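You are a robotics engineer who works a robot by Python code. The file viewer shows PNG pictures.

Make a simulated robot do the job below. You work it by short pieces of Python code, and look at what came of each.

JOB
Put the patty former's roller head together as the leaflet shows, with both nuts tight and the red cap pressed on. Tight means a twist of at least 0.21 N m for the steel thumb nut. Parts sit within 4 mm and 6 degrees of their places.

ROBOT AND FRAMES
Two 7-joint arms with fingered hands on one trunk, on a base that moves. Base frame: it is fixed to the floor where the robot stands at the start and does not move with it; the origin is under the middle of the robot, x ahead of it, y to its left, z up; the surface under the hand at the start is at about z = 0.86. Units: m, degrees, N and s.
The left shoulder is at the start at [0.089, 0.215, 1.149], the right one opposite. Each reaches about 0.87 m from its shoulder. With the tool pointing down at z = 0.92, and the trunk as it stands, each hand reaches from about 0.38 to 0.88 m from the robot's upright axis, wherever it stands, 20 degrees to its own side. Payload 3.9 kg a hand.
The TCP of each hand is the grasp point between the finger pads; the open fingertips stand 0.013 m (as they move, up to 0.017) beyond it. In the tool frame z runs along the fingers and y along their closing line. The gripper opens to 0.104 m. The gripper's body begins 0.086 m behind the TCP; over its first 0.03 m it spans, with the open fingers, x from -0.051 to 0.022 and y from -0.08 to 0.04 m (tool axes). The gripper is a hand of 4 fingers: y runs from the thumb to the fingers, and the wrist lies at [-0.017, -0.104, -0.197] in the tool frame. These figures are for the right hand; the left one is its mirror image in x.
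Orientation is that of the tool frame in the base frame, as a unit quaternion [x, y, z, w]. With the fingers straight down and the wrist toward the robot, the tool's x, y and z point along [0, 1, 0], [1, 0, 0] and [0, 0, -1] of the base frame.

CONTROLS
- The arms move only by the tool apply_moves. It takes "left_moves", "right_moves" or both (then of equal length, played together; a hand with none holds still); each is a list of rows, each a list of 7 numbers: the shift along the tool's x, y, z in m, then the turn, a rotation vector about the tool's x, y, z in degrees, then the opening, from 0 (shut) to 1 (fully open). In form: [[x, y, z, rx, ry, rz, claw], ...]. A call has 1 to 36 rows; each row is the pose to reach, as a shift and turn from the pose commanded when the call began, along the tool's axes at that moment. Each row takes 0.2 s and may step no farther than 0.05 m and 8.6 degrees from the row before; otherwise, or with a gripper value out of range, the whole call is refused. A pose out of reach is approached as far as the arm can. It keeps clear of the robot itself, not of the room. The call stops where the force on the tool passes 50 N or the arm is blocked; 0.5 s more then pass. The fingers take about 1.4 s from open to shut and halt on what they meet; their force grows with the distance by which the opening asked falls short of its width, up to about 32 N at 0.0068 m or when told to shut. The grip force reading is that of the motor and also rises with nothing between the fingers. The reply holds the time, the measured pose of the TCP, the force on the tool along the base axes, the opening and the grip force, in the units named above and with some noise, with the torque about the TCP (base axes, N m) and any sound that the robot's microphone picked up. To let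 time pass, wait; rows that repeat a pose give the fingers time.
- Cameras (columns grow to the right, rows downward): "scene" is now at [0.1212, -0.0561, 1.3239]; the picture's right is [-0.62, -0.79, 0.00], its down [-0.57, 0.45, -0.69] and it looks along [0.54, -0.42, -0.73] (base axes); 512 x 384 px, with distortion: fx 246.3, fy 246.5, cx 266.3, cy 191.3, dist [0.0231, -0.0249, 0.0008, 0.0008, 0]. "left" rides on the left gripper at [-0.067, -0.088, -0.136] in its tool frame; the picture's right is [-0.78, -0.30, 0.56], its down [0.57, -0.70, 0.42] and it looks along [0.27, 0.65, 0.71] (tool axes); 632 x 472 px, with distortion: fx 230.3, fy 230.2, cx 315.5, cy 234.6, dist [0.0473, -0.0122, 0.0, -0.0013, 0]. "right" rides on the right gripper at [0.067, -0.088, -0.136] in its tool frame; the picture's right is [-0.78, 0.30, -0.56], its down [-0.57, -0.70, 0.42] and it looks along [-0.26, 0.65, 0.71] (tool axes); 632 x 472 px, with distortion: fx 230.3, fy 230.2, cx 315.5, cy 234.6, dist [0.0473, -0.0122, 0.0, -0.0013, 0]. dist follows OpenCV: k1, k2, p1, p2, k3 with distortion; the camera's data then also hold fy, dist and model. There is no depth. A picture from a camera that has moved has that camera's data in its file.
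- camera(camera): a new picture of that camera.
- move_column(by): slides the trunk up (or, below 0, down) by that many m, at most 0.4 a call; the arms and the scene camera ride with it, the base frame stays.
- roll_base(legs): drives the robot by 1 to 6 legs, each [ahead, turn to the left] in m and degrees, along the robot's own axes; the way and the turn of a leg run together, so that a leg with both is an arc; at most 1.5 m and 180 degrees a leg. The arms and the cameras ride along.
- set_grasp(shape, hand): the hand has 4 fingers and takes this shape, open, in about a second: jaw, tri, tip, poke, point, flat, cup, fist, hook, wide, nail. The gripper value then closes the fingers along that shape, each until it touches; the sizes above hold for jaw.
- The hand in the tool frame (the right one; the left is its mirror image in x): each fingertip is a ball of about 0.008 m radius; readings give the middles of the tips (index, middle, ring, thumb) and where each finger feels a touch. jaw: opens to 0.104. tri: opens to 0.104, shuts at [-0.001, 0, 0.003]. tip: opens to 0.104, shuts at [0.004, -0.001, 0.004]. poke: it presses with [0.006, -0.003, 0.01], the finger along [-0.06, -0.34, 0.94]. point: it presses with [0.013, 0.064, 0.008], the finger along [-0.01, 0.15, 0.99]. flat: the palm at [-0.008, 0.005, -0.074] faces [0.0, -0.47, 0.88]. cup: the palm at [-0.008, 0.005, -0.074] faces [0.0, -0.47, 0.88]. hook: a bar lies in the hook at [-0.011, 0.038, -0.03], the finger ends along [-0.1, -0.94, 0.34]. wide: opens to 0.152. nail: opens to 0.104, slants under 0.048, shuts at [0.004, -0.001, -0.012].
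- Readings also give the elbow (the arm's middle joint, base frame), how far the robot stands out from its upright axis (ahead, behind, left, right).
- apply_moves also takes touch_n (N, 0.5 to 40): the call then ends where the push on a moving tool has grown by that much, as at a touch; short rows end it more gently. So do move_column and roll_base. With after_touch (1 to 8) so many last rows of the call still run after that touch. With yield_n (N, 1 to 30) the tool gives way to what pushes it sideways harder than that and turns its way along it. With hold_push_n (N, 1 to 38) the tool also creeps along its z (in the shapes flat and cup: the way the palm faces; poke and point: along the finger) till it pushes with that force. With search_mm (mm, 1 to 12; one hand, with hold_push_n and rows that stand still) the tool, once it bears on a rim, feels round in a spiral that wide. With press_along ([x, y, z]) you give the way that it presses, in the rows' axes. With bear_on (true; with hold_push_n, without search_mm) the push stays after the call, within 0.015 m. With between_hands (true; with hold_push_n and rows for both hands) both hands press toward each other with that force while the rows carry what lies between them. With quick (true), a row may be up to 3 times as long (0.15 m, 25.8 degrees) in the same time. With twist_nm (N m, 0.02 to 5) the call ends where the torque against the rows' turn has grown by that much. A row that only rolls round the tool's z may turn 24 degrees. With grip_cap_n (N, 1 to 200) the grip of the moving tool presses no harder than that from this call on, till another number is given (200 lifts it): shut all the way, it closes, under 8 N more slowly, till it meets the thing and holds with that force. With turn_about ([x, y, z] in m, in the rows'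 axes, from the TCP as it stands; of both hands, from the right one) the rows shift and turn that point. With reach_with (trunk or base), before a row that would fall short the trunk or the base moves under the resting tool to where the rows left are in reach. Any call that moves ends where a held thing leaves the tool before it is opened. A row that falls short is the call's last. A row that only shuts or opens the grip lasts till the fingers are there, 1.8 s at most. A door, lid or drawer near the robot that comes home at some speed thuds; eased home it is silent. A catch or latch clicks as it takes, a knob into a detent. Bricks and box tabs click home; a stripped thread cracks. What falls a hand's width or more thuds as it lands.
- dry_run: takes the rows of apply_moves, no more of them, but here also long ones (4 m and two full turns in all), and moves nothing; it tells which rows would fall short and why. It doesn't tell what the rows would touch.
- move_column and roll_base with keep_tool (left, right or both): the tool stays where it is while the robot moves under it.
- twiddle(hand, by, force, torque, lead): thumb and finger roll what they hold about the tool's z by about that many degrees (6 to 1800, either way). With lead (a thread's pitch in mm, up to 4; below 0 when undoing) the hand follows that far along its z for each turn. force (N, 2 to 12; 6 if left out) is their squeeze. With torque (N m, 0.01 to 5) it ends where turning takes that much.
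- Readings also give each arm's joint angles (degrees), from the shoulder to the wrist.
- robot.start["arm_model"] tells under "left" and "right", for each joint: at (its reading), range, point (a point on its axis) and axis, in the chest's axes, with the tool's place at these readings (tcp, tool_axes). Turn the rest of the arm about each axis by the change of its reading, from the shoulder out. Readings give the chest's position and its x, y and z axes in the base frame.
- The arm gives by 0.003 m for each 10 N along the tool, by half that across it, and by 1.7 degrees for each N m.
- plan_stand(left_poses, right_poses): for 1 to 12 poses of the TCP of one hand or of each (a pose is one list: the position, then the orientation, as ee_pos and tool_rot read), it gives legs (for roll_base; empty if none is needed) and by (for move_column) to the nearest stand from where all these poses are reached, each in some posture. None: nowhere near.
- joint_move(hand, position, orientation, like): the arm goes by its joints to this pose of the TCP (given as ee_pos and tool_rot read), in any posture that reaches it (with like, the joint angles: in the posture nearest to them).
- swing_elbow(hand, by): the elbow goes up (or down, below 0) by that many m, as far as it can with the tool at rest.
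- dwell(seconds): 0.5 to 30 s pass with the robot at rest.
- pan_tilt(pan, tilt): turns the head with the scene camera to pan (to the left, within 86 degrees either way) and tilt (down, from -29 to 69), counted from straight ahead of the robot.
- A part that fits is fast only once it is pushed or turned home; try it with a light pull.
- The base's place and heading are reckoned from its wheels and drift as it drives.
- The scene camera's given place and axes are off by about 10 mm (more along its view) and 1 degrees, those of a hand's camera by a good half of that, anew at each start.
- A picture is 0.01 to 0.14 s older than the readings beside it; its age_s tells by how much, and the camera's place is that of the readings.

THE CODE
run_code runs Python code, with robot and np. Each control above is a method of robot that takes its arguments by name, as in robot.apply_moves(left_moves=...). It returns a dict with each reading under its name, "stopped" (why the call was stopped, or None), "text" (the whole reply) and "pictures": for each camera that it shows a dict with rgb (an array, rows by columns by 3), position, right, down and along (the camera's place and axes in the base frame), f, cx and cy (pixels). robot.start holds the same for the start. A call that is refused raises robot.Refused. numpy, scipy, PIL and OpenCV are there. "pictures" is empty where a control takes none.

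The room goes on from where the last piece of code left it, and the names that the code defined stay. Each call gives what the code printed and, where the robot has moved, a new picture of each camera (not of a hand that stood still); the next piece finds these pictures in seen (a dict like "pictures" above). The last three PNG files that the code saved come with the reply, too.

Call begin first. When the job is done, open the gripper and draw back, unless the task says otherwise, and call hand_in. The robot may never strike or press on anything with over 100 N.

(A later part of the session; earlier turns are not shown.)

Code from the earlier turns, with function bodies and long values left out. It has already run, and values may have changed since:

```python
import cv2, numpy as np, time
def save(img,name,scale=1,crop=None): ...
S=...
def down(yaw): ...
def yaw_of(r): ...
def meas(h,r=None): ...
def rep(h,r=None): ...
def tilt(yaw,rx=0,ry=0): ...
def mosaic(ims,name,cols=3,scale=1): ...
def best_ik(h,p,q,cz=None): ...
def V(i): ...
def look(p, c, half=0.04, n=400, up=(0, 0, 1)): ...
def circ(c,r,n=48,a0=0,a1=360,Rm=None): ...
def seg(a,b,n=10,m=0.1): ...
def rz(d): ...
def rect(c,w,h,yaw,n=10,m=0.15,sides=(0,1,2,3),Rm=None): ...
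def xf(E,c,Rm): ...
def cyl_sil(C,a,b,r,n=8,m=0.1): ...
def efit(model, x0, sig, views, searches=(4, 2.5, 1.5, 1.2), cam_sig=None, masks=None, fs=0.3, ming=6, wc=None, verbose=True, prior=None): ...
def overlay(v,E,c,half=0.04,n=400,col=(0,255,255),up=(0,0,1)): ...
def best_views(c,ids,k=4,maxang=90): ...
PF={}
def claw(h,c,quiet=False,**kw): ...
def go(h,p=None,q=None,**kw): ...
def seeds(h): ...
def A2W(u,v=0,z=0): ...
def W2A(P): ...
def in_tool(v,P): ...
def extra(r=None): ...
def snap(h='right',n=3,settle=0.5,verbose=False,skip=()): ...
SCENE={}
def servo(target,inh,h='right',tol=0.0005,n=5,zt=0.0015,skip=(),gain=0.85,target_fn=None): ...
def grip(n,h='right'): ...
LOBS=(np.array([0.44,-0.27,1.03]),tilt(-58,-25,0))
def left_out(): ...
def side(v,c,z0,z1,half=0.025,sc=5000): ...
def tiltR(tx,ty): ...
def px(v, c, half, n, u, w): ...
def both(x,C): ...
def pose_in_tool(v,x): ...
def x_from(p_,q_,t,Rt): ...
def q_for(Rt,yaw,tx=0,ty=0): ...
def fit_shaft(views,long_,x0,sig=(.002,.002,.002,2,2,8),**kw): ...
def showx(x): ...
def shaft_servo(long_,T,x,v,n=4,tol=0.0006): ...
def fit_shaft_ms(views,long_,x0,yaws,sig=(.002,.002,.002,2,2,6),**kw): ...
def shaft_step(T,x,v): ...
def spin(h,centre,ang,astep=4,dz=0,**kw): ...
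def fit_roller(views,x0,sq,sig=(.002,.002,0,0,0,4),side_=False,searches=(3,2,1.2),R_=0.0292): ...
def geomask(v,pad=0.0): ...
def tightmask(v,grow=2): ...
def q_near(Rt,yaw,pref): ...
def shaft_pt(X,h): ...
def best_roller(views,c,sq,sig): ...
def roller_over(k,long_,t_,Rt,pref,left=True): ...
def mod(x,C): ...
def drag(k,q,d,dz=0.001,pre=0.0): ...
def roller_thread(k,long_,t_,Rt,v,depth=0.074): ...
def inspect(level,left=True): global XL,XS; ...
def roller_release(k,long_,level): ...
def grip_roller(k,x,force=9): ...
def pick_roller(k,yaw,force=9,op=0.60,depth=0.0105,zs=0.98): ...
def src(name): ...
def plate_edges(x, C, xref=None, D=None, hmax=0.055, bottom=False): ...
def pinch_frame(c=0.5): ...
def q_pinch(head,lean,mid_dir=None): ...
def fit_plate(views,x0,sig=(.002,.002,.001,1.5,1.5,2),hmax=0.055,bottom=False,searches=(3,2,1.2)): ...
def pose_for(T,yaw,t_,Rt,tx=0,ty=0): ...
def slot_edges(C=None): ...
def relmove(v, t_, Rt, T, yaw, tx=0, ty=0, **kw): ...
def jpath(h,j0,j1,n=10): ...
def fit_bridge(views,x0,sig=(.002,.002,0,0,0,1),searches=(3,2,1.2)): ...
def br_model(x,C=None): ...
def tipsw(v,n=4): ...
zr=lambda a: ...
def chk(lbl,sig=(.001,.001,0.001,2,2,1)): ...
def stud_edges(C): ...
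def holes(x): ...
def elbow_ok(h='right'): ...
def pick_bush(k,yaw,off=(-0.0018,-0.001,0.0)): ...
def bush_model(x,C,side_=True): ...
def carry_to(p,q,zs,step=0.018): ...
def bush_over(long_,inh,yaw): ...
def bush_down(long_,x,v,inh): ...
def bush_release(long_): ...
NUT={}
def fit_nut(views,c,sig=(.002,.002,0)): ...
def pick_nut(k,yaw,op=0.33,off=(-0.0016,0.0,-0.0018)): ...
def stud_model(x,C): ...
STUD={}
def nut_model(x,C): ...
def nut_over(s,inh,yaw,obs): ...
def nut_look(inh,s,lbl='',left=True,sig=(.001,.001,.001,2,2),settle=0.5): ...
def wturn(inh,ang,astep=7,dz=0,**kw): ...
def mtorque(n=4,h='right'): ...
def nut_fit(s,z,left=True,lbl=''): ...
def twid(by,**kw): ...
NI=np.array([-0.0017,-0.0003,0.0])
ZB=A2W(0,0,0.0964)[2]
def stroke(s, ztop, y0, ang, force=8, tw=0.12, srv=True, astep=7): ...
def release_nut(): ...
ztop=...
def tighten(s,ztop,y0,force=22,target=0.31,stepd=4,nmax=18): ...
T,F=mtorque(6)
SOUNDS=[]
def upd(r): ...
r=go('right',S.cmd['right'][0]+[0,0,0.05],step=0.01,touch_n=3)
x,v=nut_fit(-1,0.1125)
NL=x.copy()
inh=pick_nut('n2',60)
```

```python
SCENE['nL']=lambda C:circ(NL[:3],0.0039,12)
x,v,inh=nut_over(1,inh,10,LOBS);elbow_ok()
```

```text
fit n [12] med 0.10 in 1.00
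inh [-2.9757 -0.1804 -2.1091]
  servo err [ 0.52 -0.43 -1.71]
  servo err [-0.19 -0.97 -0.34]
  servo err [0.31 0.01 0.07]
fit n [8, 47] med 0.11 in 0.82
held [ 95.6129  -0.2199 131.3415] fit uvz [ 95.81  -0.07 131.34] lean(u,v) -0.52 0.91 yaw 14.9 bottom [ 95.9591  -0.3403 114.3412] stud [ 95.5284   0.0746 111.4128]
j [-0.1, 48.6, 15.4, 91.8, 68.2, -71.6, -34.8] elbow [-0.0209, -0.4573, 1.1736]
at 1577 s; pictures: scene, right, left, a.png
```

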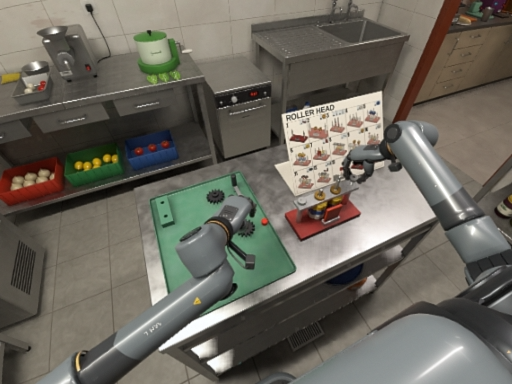

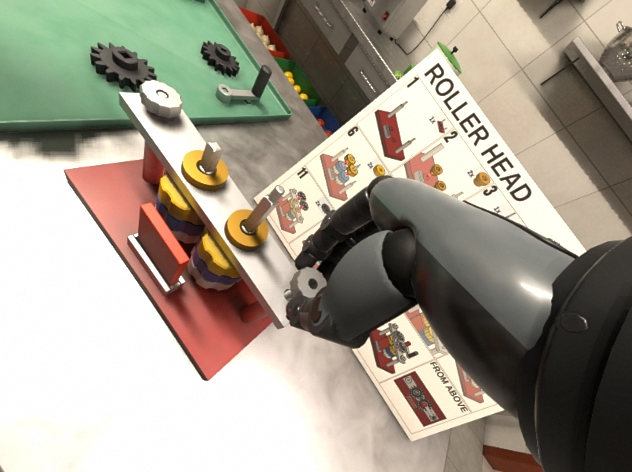

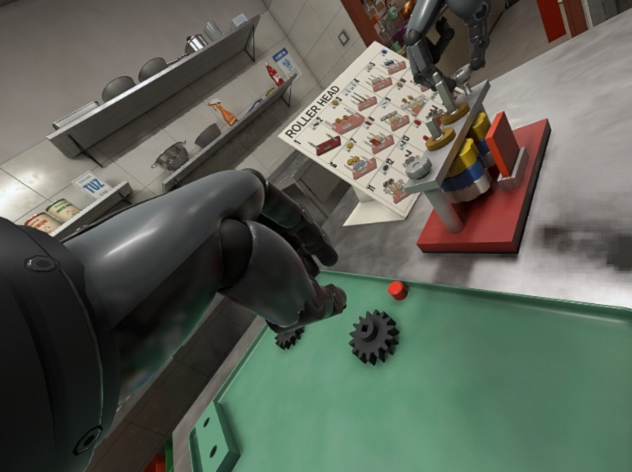

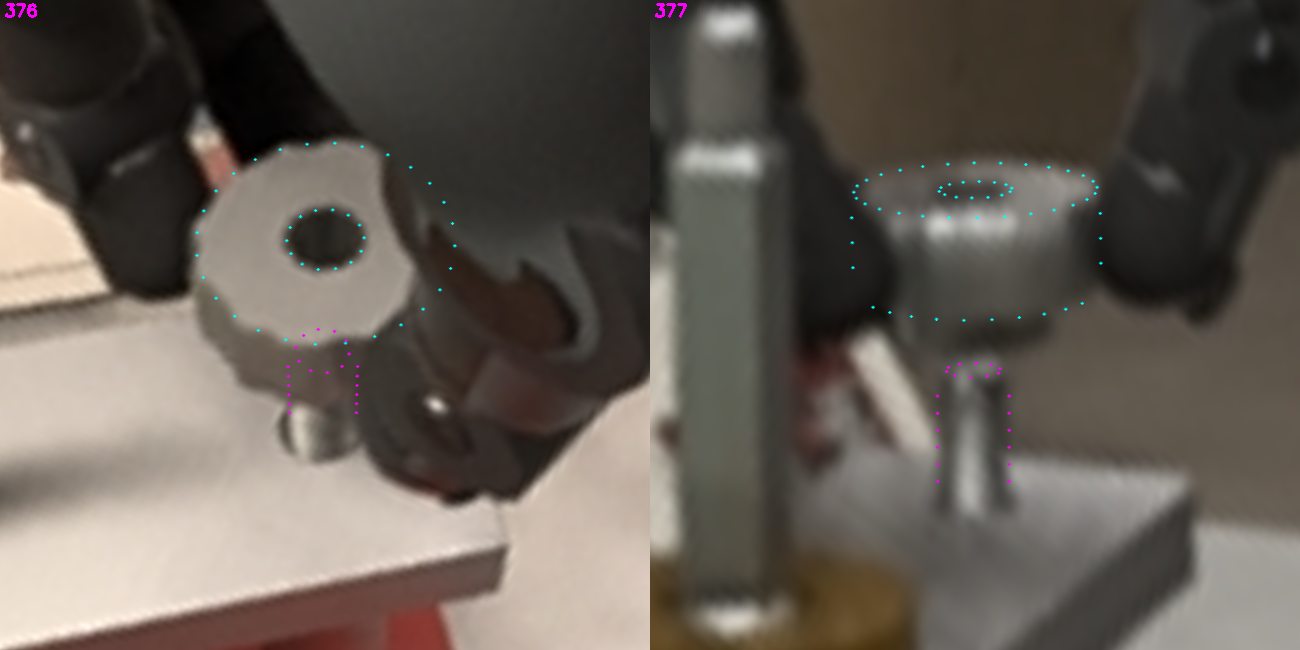

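```python
inh=in_tool(v,x[:3]);e=STUD[1][:3]-shaft_pt(x,-0.017);e[2]=-0.001
go('right',S.cmd['right'][0]+e*[0.8,0.8,1],step=0.002,ease=False)
r=go('right',S.cmd['right'][0]+[0,0,-0.017],step=0.001,touch_n=2,ease=False);rep('right');print(extra()[1:])
x,v=nut_look(inh,1)
if W2A(x[:3])[2]<0.1185:
    inh=in_tool(v,x[:3])
    r=wturn(inh,-70,dz=-0.0005,twist_nm=0.12);rep('right');print(extra()[1:]);elbow_ok()
    x,v=nut_look(inh,1)
```

```text
right t=1580.5 pos [ 0.3612 -0.6336  0.9972] yaw 9.8 z [ 0.002 -0.001 -1.   ] F [1.5, 2.0, -2.5] T [0.02, -0.05, -0.03] w 0.0179 g 8.6 stop: stopped in row 13 (right hand): the force on the tool changed by as much as was asked; the commanded pose now lies on the row's line, as far along as the tool got
["stopped in row 13 (right hand): the force on the tool changed by as much as was asked; the commanded pose now lies on the row's line, as far along as the tool got"]
 held [ 95.57  -0.14 117.95] fit uvz [ 95.47  -0.39 117.73] lean(u,v) 0.54 -0.11 yaw 0.0 F [1.12, 2.61, -1.02] T [-0.01, -0.06, 0.0]
right t=1583.5 pos [ 0.3645 -0.6356  0.9978] yaw -60.1 z [-0.001 -0.002 -1.   ] F [1.3, 1.9, -1.7] T [0.01, 0.01, 0.02] w 0.0169 g 6.4 stop: None
[]
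j [0.6, 29.5, 9.5, 100.4, 5.1, -76.4, 42.2] elbow [0.0059, -0.3873, 1.1077]
Traceback (most recent call last):
  File "code161", line 8, in <module>
    x,v=nut_look(inh,1)
        ~~~~~~~~^^^^^^^
  File "code149", line 3, in nut_look
    x,_=efit(nut_model,x0,sig,vs,masks=[tightmask(w) for w in vs],searches=(2.5,1.8,1.2),verbose=False)
        ~~~~^^^^^^^^^^^^^^^^^^^^^^^^^^^^^^^^^^^^^^^^^^^^^^^^^^^^^^^^^^^^^^^^^^^^^^^^^^^^^^^^^^^^^^^^^^^
ValueError: operands could not be broadcast together with shapes (58,2) (42,2)
at 1584 s; pictures: scene, right, a.png
```

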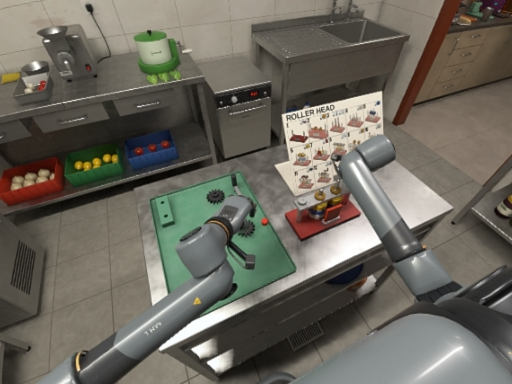

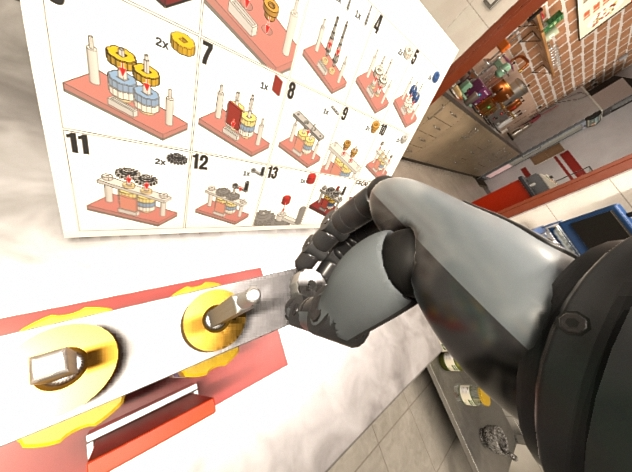

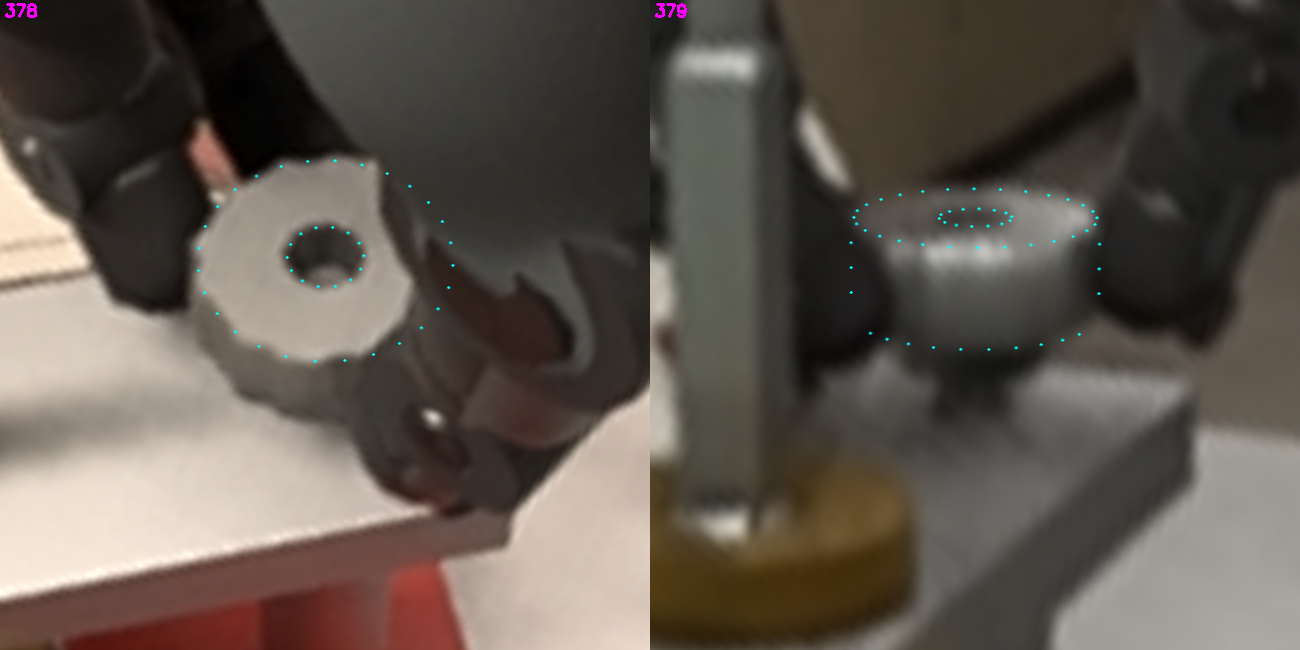

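```python
def nut_model(x,C):
    Rm=tiltR(x[3],x[4]);Cl=Rm.T@(C-x[:3]);a=np.degrees(np.arctan2(Cl[1],Cl[0]));el=np.degrees(np.arctan2((C-x[:3])[2],np.linalg.norm((C-x[:3])[:2])))
    E=[circ([0,0,0],0.013,28),circ([0,0,0],0.0039,14)]
    if el<36: E+=[circ([0,0,-0.011],0.013,10,a-65,a+65),cyl_sil(Cl,[0,0,0],[0,0,-0.011],0.0133,3,0.25)]
    return xf(np.vstack(E),x[:3],Rm)
release_nut();rep('right')
ztop=A2W(0,0,0.1173)[2];tot=0
for k in range(8):
    r,a=stroke(1,ztop,20,-80);tot+=a;ztop-=0.00125*a/360
    if r['stopped'] or r['right_torque'][2]>0.09: break
    release_nut()
elbow_ok();print(tot,W2A([0,0,ztop])[2])
if not r['stopped']:
    wturn(NI,10-yaw_of(S.cmd['right'][1]),astep=8)
    x,v=nut_fit(1,W2A([0,0,ztop])[2])
```

```text
right t=1585.9 pos [ 0.3646 -0.6359  0.9973] yaw -60.0 z [-0.002 -0.007 -1.   ] F [0.7, -0.3, 0.3] T [0.03, -0.01, 0.01] w 0.033 g 0.2 stop: None
e [-0.1 -0.5 -0.1] turned 80 F0 [0.5, 0.4, -0.5] F [0.8, 1.0, -0.1] T [0.0, -0.03, 0.02] w 0.018 []
e [0.1 0.2 0.4] turned 80 F0 [0.9, 0.1, -0.4] F [-2.0, -0.8, 0.6] T [-0.01, -0.02, 0.01] w 0.0171 []
e [0.2 0.4 0.1] turned 80 F0 [1.7, 0.6, -0.7] F [-2.6, -0.2, -0.6] T [-0.01, 0.0, 0.04] w 0.0194 []
e [-0.5  0.2  0.3] turned 80 F0 [0.5, 1.9, 1.5] F [0.0, 1.9, -0.3] T [0.02, -0.02, 0.04] w 0.0192 []
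e [-0.8 -0.3 -0.3] turned 80 F0 [0.7, 0.7, -0.5] F [-2.8, 2.6, 0.2] T [0.02, 0.0, -0.01] w 0.0187 []
e [ 0.1 -0.1  0.6] turned 80 F0 [2.2, 0.4, 0.5] F [-1.2, -1.4, -0.1] T [-0.03, 0.0, 0.03] w 0.0173 []
e [ 0.4  0.2 -0.6] turned 80 F0 [0.8, 0.5, 1.2] F [2.0, 2.7, 0.9] T [0.03, -0.01, 0.05] w 0.0179 []
e [ 0.4 -0.3  0.5] turned 80 F0 [-0.4, 1.4, -0.6] F [-1.4, 2.7, 1.6] T [-0.03, 0.01, -0.01] w 0.0196 []
j [-3.5, 45.2, -0.4, 101.7, 14.6, -72.7, 56.4] elbow [-0.0282, -0.4344, 1.1523]
639.8318991890792 0.11507836146114914
 nut uvz [ 95.39  -0.32 115.4 ] lean(u,v) 0.42 -0.45 yaw 0.0 inl 0.79
at 1663 s; pictures: scene, right, a.png
```

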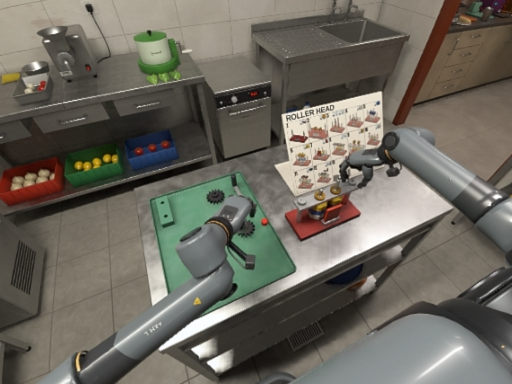

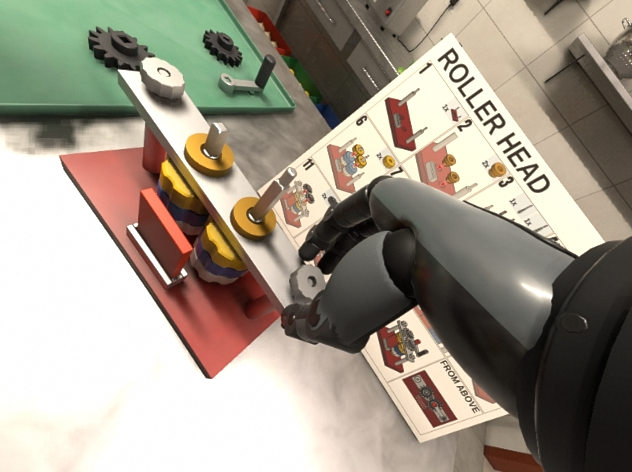

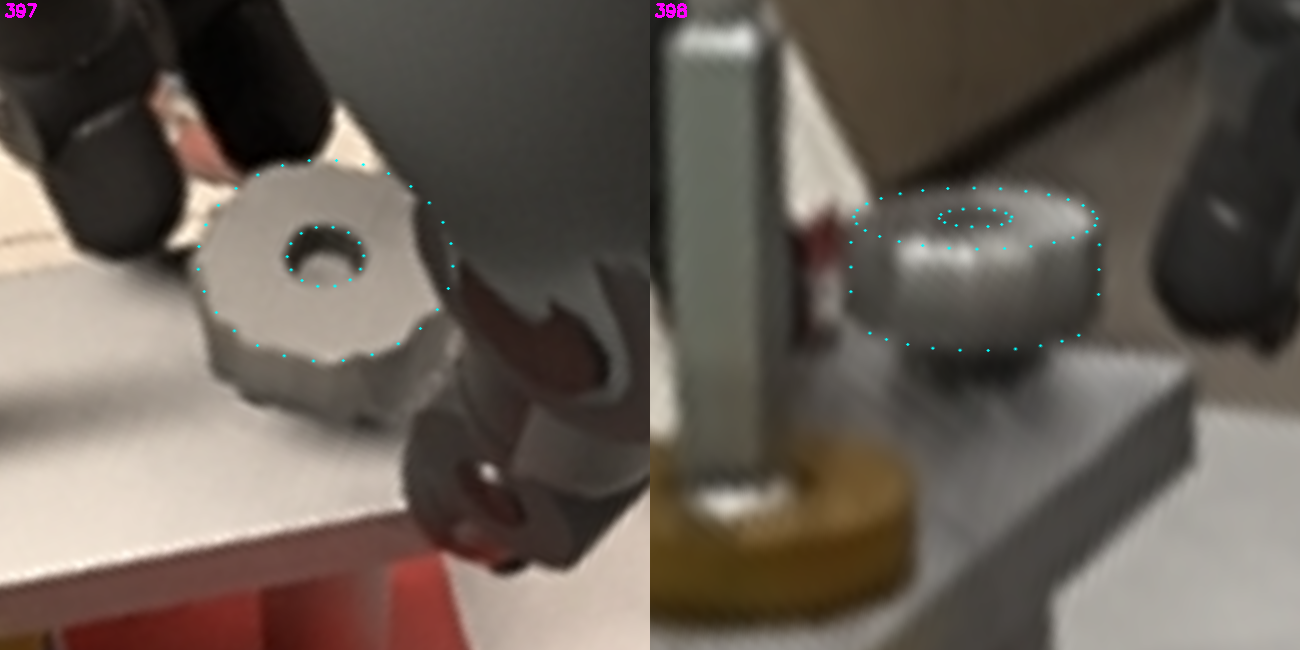

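```python
ztop=x[2]
for k in range(13):
    r,a=stroke(1,ztop,20,-80,astep=6);tot+=a;ztop-=0.00125*a/360
    if r['stopped'] or (r['right_torque'][2]>0.06 and mtorque(3)[0][2]>0.07): break
    release_nut()
print(tot,W2A([0,0,ztop])[2],mtorque(3)); rep('right')
```

```text
e [ 0.4 -0.7  0. ] turned 80 F0 [0.4, 0.7, -0.2] F [-1.0, -0.9, 0.0] T [0.01, -0.03, 0.03] w 0.0187 []
e [-0.3 -0.7 -0.2] turned 80 F0 [1.3, -1.1, -0.9] F [-1.0, -1.1, 0.2] T [0.0, 0.02, 0.05] w 0.0186 []
e [ 0.4  0.3 -0.8] turned 80 F0 [-0.6, -0.8, -0.4] F [-1.4, 1.7, -0.1] T [0.01, 0.04, 0.03] w 0.0207 []
e [-0.   0.6 -0.1] turned 80 F0 [0.0, -0.2, 0.2] F [-4.4, 2.4, 0.1] T [-0.03, -0.01, 0.06] w 0.0193 []
e [ 0.5 -0.2  0.7] turned 80 F0 [-0.2, -0.1, -0.6] F [-3.2, 5.1, -0.3] T [-0.02, 0.03, 0.01] w 0.019 []
e [0.1 0.7 0.4] turned 80 F0 [-0.2, 0.6, -0.9] F [-1.6, 3.7, -0.3] T [0.02, 0.0, 0.03] w 0.017 []
e [0.1 0.1 0.3] turned 80 F0 [0.7, 1.1, 0.0] F [-1.7, 0.2, 2.2] T [-0.01, 0.01, 0.01] w 0.0178 []
e [ 0.2 -0.7 -0.6] turned 80 F0 [-0.9, -0.6, 0.0] F [-3.7, 0.7, 2.9] T [0.04, 0.01, 0.0] w 0.0202 []
e [-0.1 -0.1 -0.2] turned 80 F0 [0.6, 0.2, -1.1] F [-0.5, 3.5, 0.9] T [0.04, -0.02, 0.03] w 0.0174 []
e [ 0.4  0.1 -0.8] turned 80 F0 [1.0, 0.5, -0.9] F [-1.8, 2.1, 0.3] T [0.05, 0.01, -0.01] w 0.0168 []
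e [-0.4  0.2  0. ] turned 60 F0 [0.4, -1.1, 0.0] F [-2.7, -1.9, 0.8] T [0.0, 0.04, 0.09] w 0.0192 ['stopped in row 12 (right hand): the torque grew by the amount asked; the commanded pose is now the measured one']
1501.8252021170383 0.11240301860024604 (array([0.0067, 0.0167, 0.1167]), array([-2.5167, -2.2367, -0.23  ]))
right t=1761.8 pos [ 0.3613 -0.6368  0.9919] yaw -40.5 z [-0.    -0.013 -1.   ] F [-2.1, -1.7, 0.1] T [0.03, 0.01, 0.1] w 0.0192 g 8.4 stop: None
at 1762 s; pictures: scene, right
```

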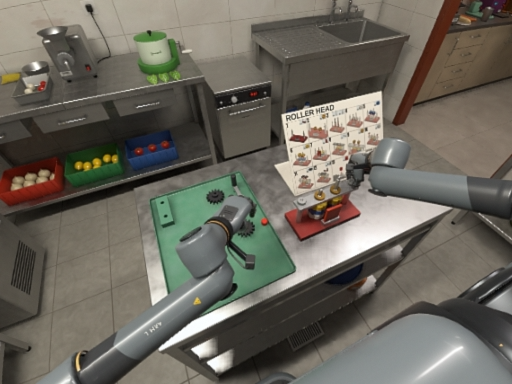

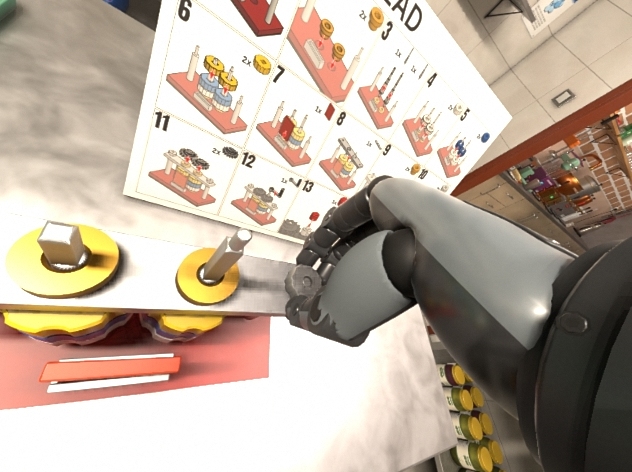

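```python
release_nut();elbow_ok()
if S.last['right_elbow'][2]>1.22:
    r=upd(robot.swing_elbow(hand='right',by=float(1.17-S.last['right_elbow'][2])));rep('right');elbow_ok()
tq=tighten(1,ztop,20,force=26,target=0.30)
elbow_ok()
```

```text
j [-4.6, 84.6, -25.6, 104.1, 36.5, -40.8, 68.4] elbow [-0.0487, -0.5155, 1.3184]
right t=1764.8 pos [ 0.3634 -0.6349  0.9931] yaw -40.6 z [-0.001 -0.007 -1.   ] F [0.0, -0.3, 0.5] T [0.02, 0.04, 0.0] w 0.0349 g 0.1 stop: None
j [-7.5, 49.1, 2.5, 102.4, 27.9, -61.7, 36.1] elbow [-0.0524, -0.4467, 1.1696]
  servo err [1.3  0.56 0.51]
  servo err [ 0.62  0.11 -0.06]
  servo err [0.64 0.02 0.03]
  servo err [-0.2   0.29 -0.3 ]
zero [ 0.0125  0.0125 -0.005 ] [ 0.05    0.145  -0.0025]
grip w 0.0169 g 25.6 F [-1.51, -0.72, 0.03] touch [[0.0074, 0.0124, 0.0037], [-0.0079, 0.0105, 0.0028], None, [-0.0003, -0.0139, 0.0034]] tips [[0.008, 0.0171, 0.0029], [-0.0113, 0.0143, 0.0026], [-0.0288, -0.0063, -0.0632], [-0.0011, -0.0182, 0.0027]]
gripped [-0.0133  0.0233 -0.01  ] [-1.8033 -1.0433  0.0367]
0 yaw 16.1 Tz 0.098 F [-2.2 -1.4 -0.1] w 0.0165 g 25.6 []
1 yaw 12.1 Tz 0.155 F [-2.4 -1.8 -0.1] w 0.0162 g 26.2 []
2 yaw 8.3 Tz 0.178 F [-3.  -2.3 -0.1] w 0.0157 g 26.4 []
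3 yaw 4.1 Tz 0.192 F [-3.5 -2.9 -0.1] w 0.0156 g 25.4 []
4 yaw 0.2 Tz 0.215 F [-3.9 -2.5  0.2] w 0.0156 g 25.9 []
5 yaw -4.0 Tz 0.212 F [-3.4 -2.6 -0.1] w 0.0156 g 25.9 []
6 yaw -7.8 Tz 0.255 F [-5.1 -1.5 -0. ] w 0.016 g 25.9 []
7 yaw -11.6 Tz 0.268 F [-3.6 -1.2 -0.1] w 0.0159 g 26.3 []
8 yaw -15.8 Tz 0.235 F [-3.4 -2.4 -0.1] w 0.0159 g 26.3 []
9 yaw -19.8 Tz 0.268 F [-5.1 -1.4  0.3] w 0.0157 g 26.2 []
10 yaw -23.6 Tz 0.305 F [-5.2 -1.5 -0. ] w 0.0156 g 25.7 []
j [-9.2, 56.0, 2.8, 100.9, 45.5, -53.9, 16.7] elbow [-0.06, -0.461, 1.1959]
at 1800 s; pictures: scene, right
```

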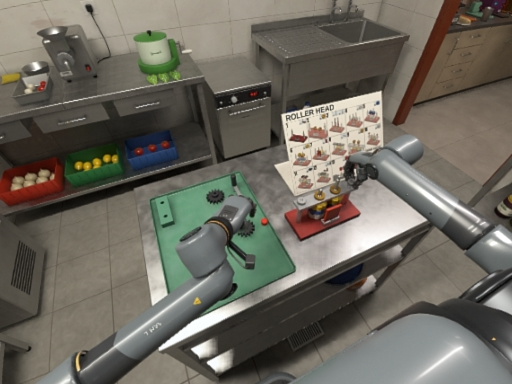

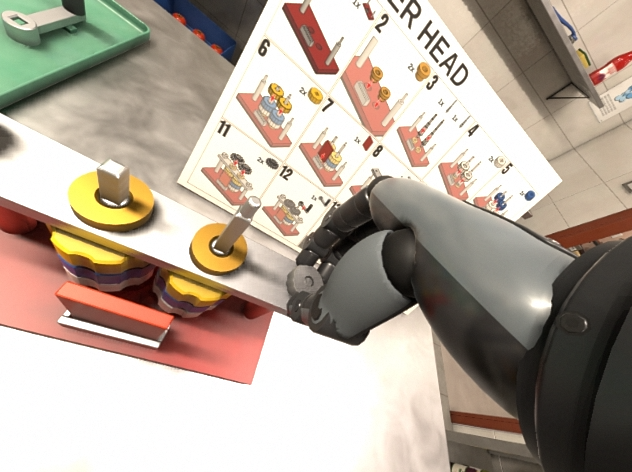

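```python
for k in range(4):
    T,F=mtorque(8);print(T,F)
    if T[2]>0.30: break
    r=wturn(NI,-3,astep=1.5);print(extra(r)[1:])
r=claw('right',0.36,quiet=True);print(extra(r)[1:])
r=go('right',S.cmd['right'][0]+[0,0,0.05],step=0.01,touch_n=3);rep('right')
go('right',np.r_[STUD[1][:2],1.055],down(0));elbow_ok()
x,v=nut_fit(1,0.1125);v2=snap(verbose=True);NR=x.copy();print(SOUNDS)
go('right',A2W(0.07,-0.05,0.20),tilt(-10,-8));v=snap();vl=snap('left',settle=0)
mosaic([look(w,A2W(0,0,0.085),0.135,900)[0] for w in(v,vl)],'b.png',2)
```

```text
[-0.      0.0025  0.2963] [-5.2762 -1.75   -0.0425]
[]
[0.0037 0.0238 0.2513] [-6.5463 -2.4275  0.6613]
[]
[0.0037 0.0037 0.3125] [-5.3125 -1.3025 -0.0062]
[]
right t=1817.9 pos [ 0.3646 -0.6337  1.0423] yaw -30.0 z [-0.001 -0.003 -1.   ] F [0.8, 0.1, -0.1] T [-0.04, 0.0, 0.02] w 0.0385 g 0.1 stop: None
j [-6.8, 63.5, 10.7, 99.1, 73.6, -61.1, -15.1] elbow [-0.0516, -0.4856, 1.2333]
 nut uvz [ 95.28   0.35 112.64] lean(u,v) -1.25 -0.52 yaw 0.0 inl 0.81
loc edges 279 sift 152 d [ 0.01 -0.24  0.17] [ 0.06  0.01 -0.08] med 0.20
[]
at 1823 s; pictures: scene, right, a.png, b.png
```

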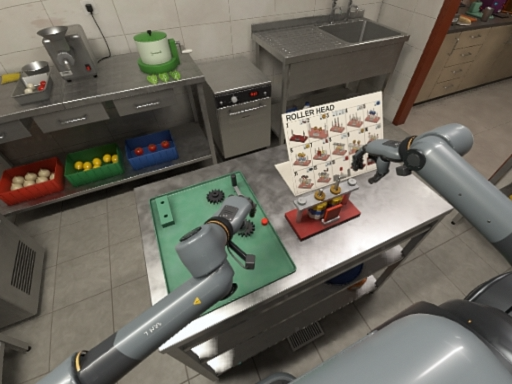

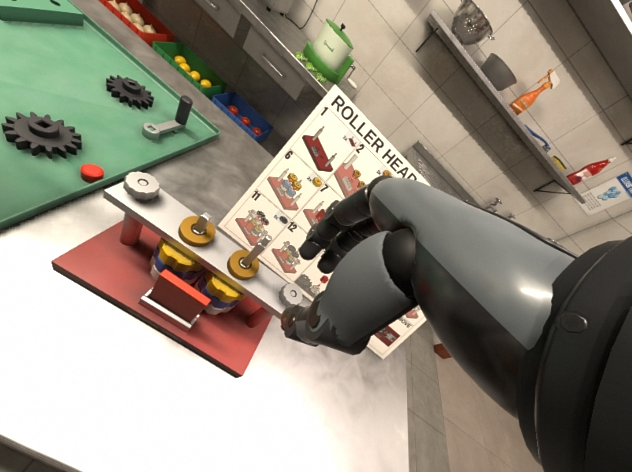

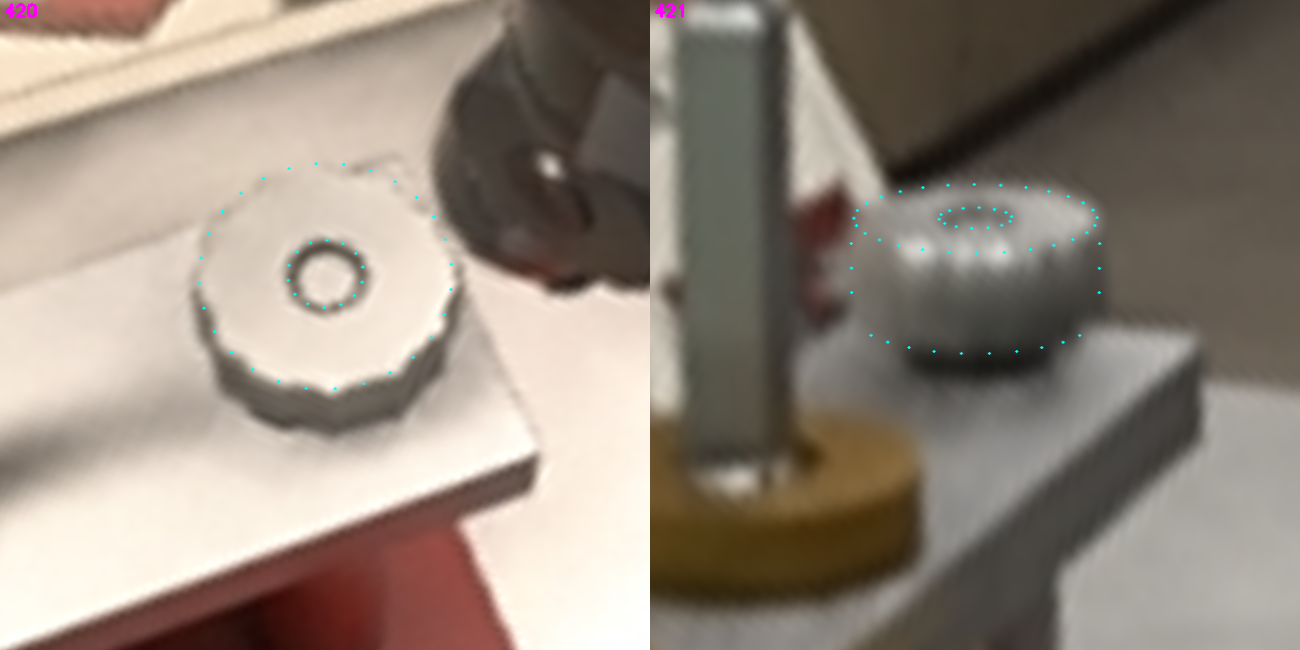

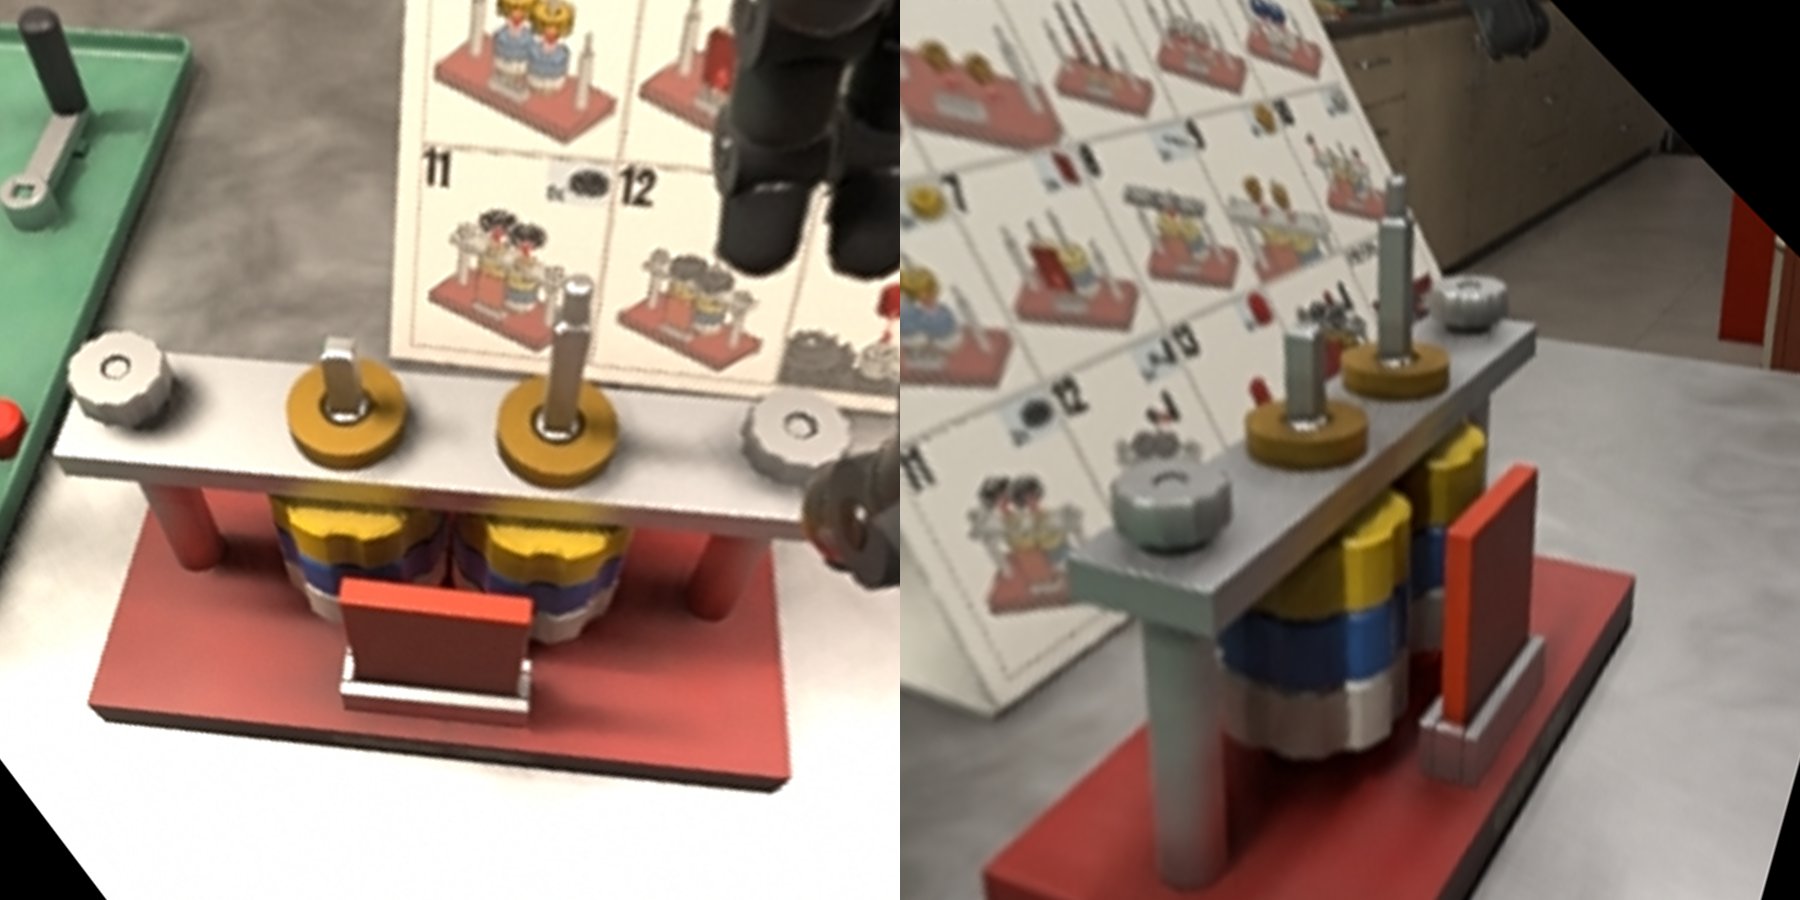

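```python
SCENE['nR']=lambda C:circ(NR[:3],0.0039,12)
R_ids=[i for i,s in enumerate(S.shots) if s['hand']!='scene']
def low_views(c,k=4,ids=None,sep=0.05):
    ids=best_views(c,R_ids if ids is None else ids,400)
    el=lambda i:np.degrees(np.arctan2(V(i)['position'][2]-c[2],np.linalg.norm((V(i)['position']-c)[:2])))
    sc=lambda i:np.linalg.norm(V(i)['position']-c)/max(np.cos(np.radians(el(i))),0.01)**3
    sel=[]
    for i in sorted(ids,key=sc):
        if all(np.linalg.norm(V(i)['position']-V(j)['position'])>sep for j in sel): sel.append(i)
    return sel[:k]
ims=[]
for k in('g1','g2'):
    c=PF[k][:3];sel=low_views(c);print(k,sel)
    ims+=[side(V(i),c,0.835,0.915,0.04,5600) for i in sel]
mosaic(ims,'a.png',4)
ims=[]
for u in (0.0,0.09,0.18,0.27,0.36):
    c=A2W(u,0.118,0.03);ids=best_views(c,[i for i in R_ids if i>230],1);ims.append(overlay(V(ids[0]),np.zeros((0,6)),c,0.055,600))
mosaic(ims,'b.png',3)
```

```text
g1 [216, 36, 150, 260]
g2 [62, 188, 201, 416]
at 1823 s; pictures: a.png, b.png
```

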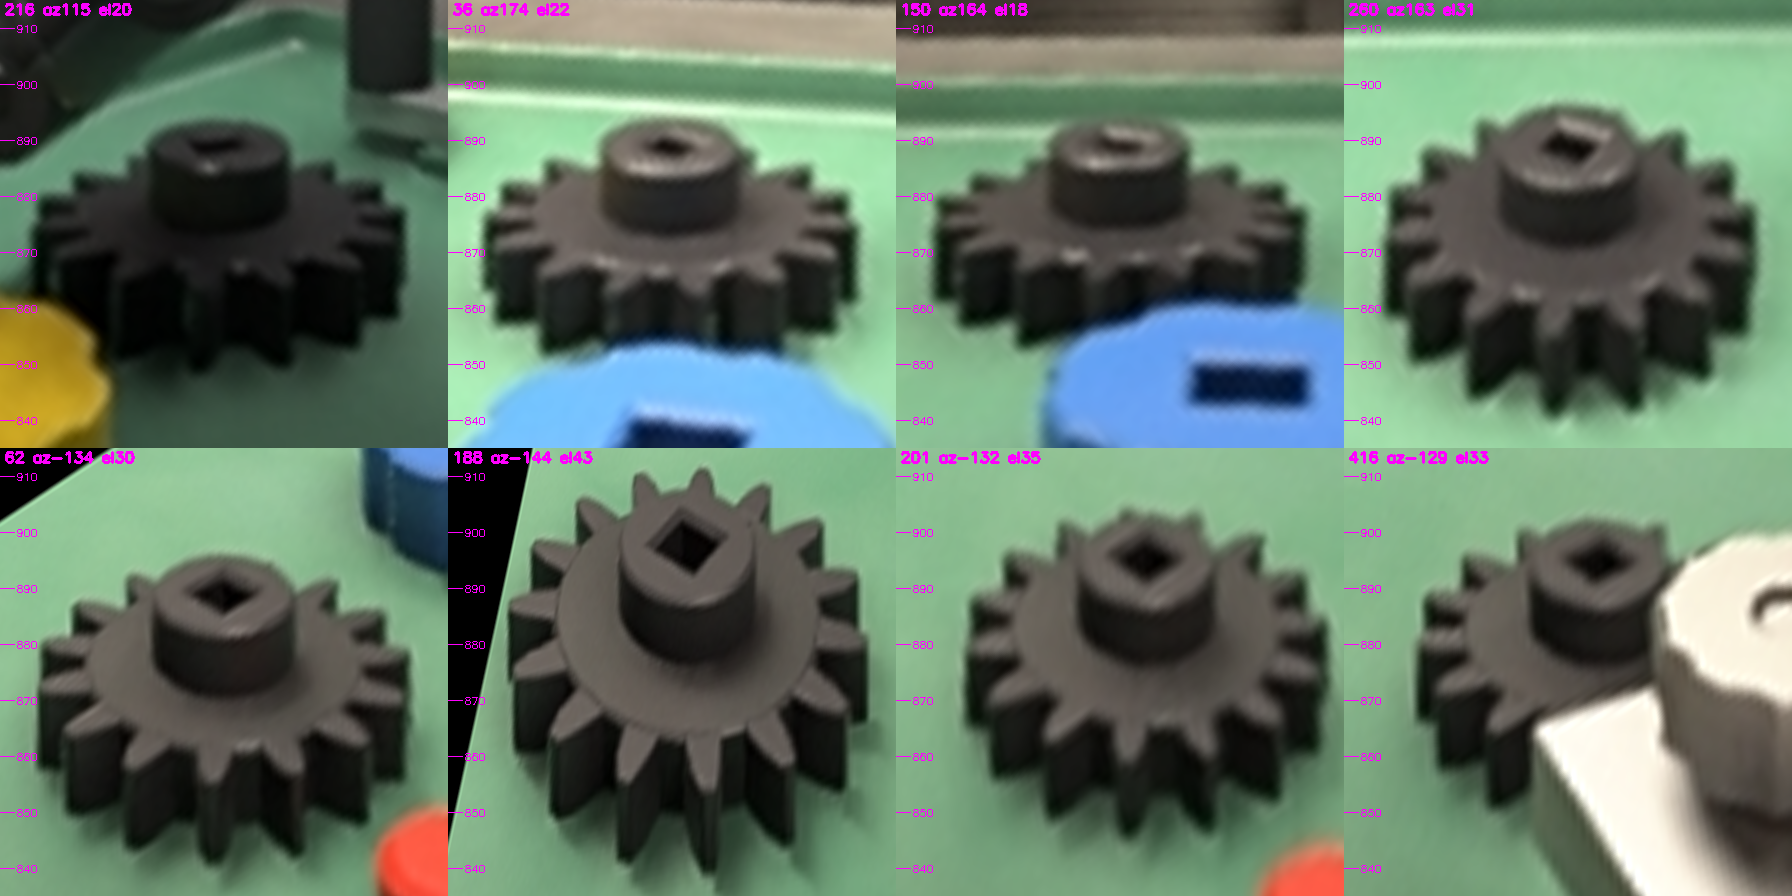

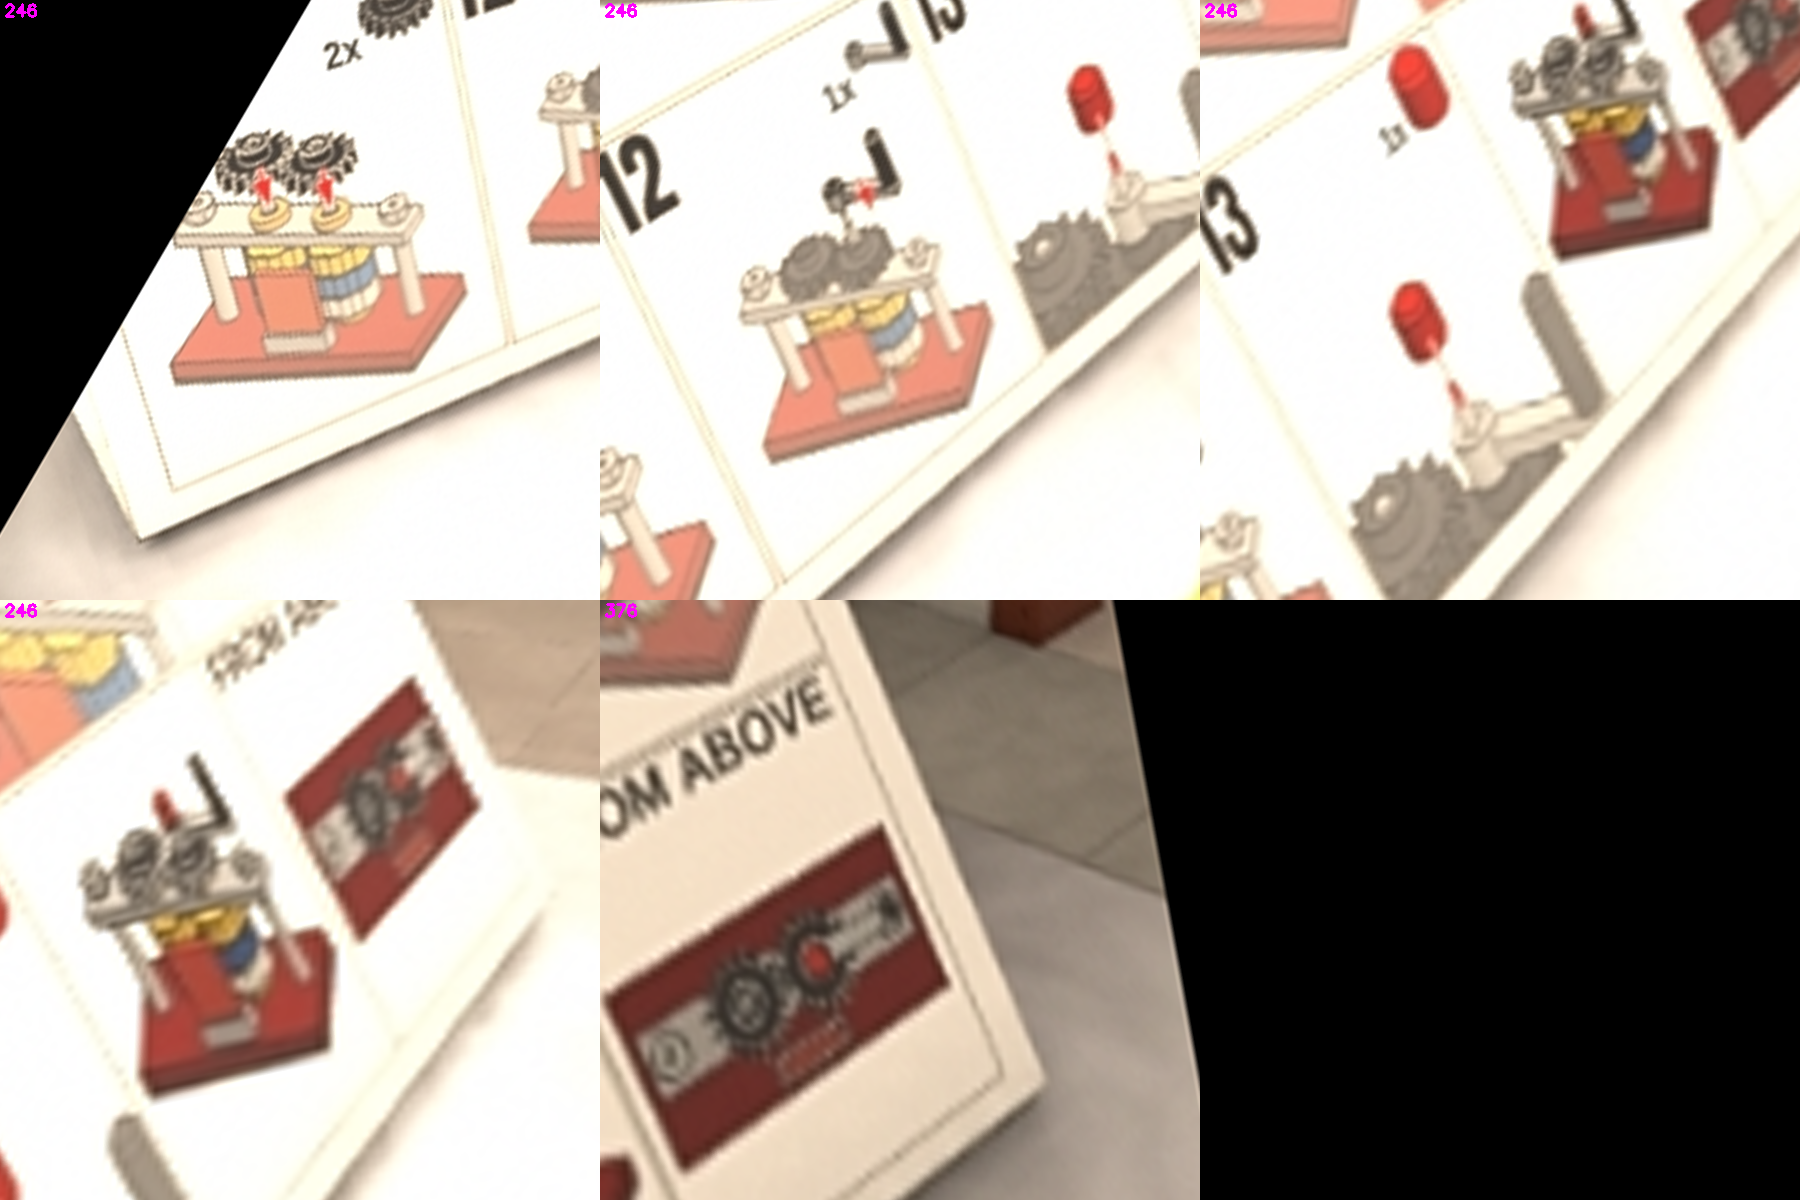

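```python
GD=np.array([0.011,0.0125,0.0105,0.0255,0.0025,0.0325,0.0013])  # hub height, hub r, square(chamfer), r0,w0,r1,w1
def gear_model(x,C,D=None,hub=True):
    hh,hr,sq,r0,w0,r1,w1=GD if D is None else D
    E=[]
    if hub: E=[rect([0,0,0],sq,sq,0,4,0.2),circ([0,0,-0.0003],hr,16)]
    for k in range(15):
        Q=rz(24*k)
        for s in(1,-1): E.append(seg(Q@[r0,s*w0,-hh],Q@[r1,s*w1,-hh],3,0.15))
        E.append(seg(Q@[r1+0.0005,-w1*0.3,-hh],Q@[r1+0.0005,w1*0.3,-hh],1,0.5))
    return xf(np.vstack(E),np.array(x[:3]),tiltR(x[3],x[4])@rz(x[5]))
GX={};ims=[]
for k in('g1','g2'):
    c=PF[k][:3].copy();c[2]=0.889;ids=best_views(c,R_ids,60,maxang=40);sel=[]
    for i in ids:
        if all(np.linalg.norm(V(i)['position']-V(j)['position'])>0.03 for j in sel): sel.append(i)
    sel=sel[:4];vs=[V(i) for i in sel];res=[]
    for j in range(4):
        x0=np.r_[c,0,0,PF[k][3]+90*j]
        x,_=efit(gear_model,x0,[.001,.001,.0005,0,0,1.],vs,masks=[tightmask(w) for w in vs],searches=(1.5,1.2),verbose=False);res.append((efit.inl,x));print(k,sel,j,x,round(efit.inl,2),round(efit.med,2))
    GX[k]=max(res,key=lambda a:a[0])[1]
    ims+=[overlay(w,gear_model(GX[k],None),c-[0,0,0.01],0.042,450) for w in vs]
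mosaic(ims,'a.png',4)
```

```text
g1 [66, 18, 5, 71] 0 [ 0.6941 -0.3014  0.8892  0.      0.     44.9349] 0.65 0.34
g1 [66, 18, 5, 71] 1 [  0.6938  -0.3011   0.8897   0.       0.     134.6246] 0.64 0.38
g1 [66, 18, 5, 71] 2 [  0.6939  -0.3012   0.8894   0.       0.     224.2752] 0.65 0.35
g1 [66, 18, 5, 71] 3 [  0.6939  -0.3013   0.8893   0.       0.     314.6423] 0.62 0.41
g2 [51, 48, 18, 5] 0 [ 0.5018 -0.3054  0.8886  0.      0.     -0.5395] 0.55 0.42
g2 [51, 48, 18, 5] 1 [ 0.5019 -0.3052  0.8887  0.      0.     89.8542] 0.53 0.46
g2 [51, 48, 18, 5] 2 [  0.5017  -0.3052   0.8892   0.       0.     180.3546] 0.59 0.37
g2 [51, 48, 18, 5] 3 [  0.5019  -0.3055   0.8884   0.       0.     270.066 ] 0.65 0.34
at 1823 s; pictures: a.png
```

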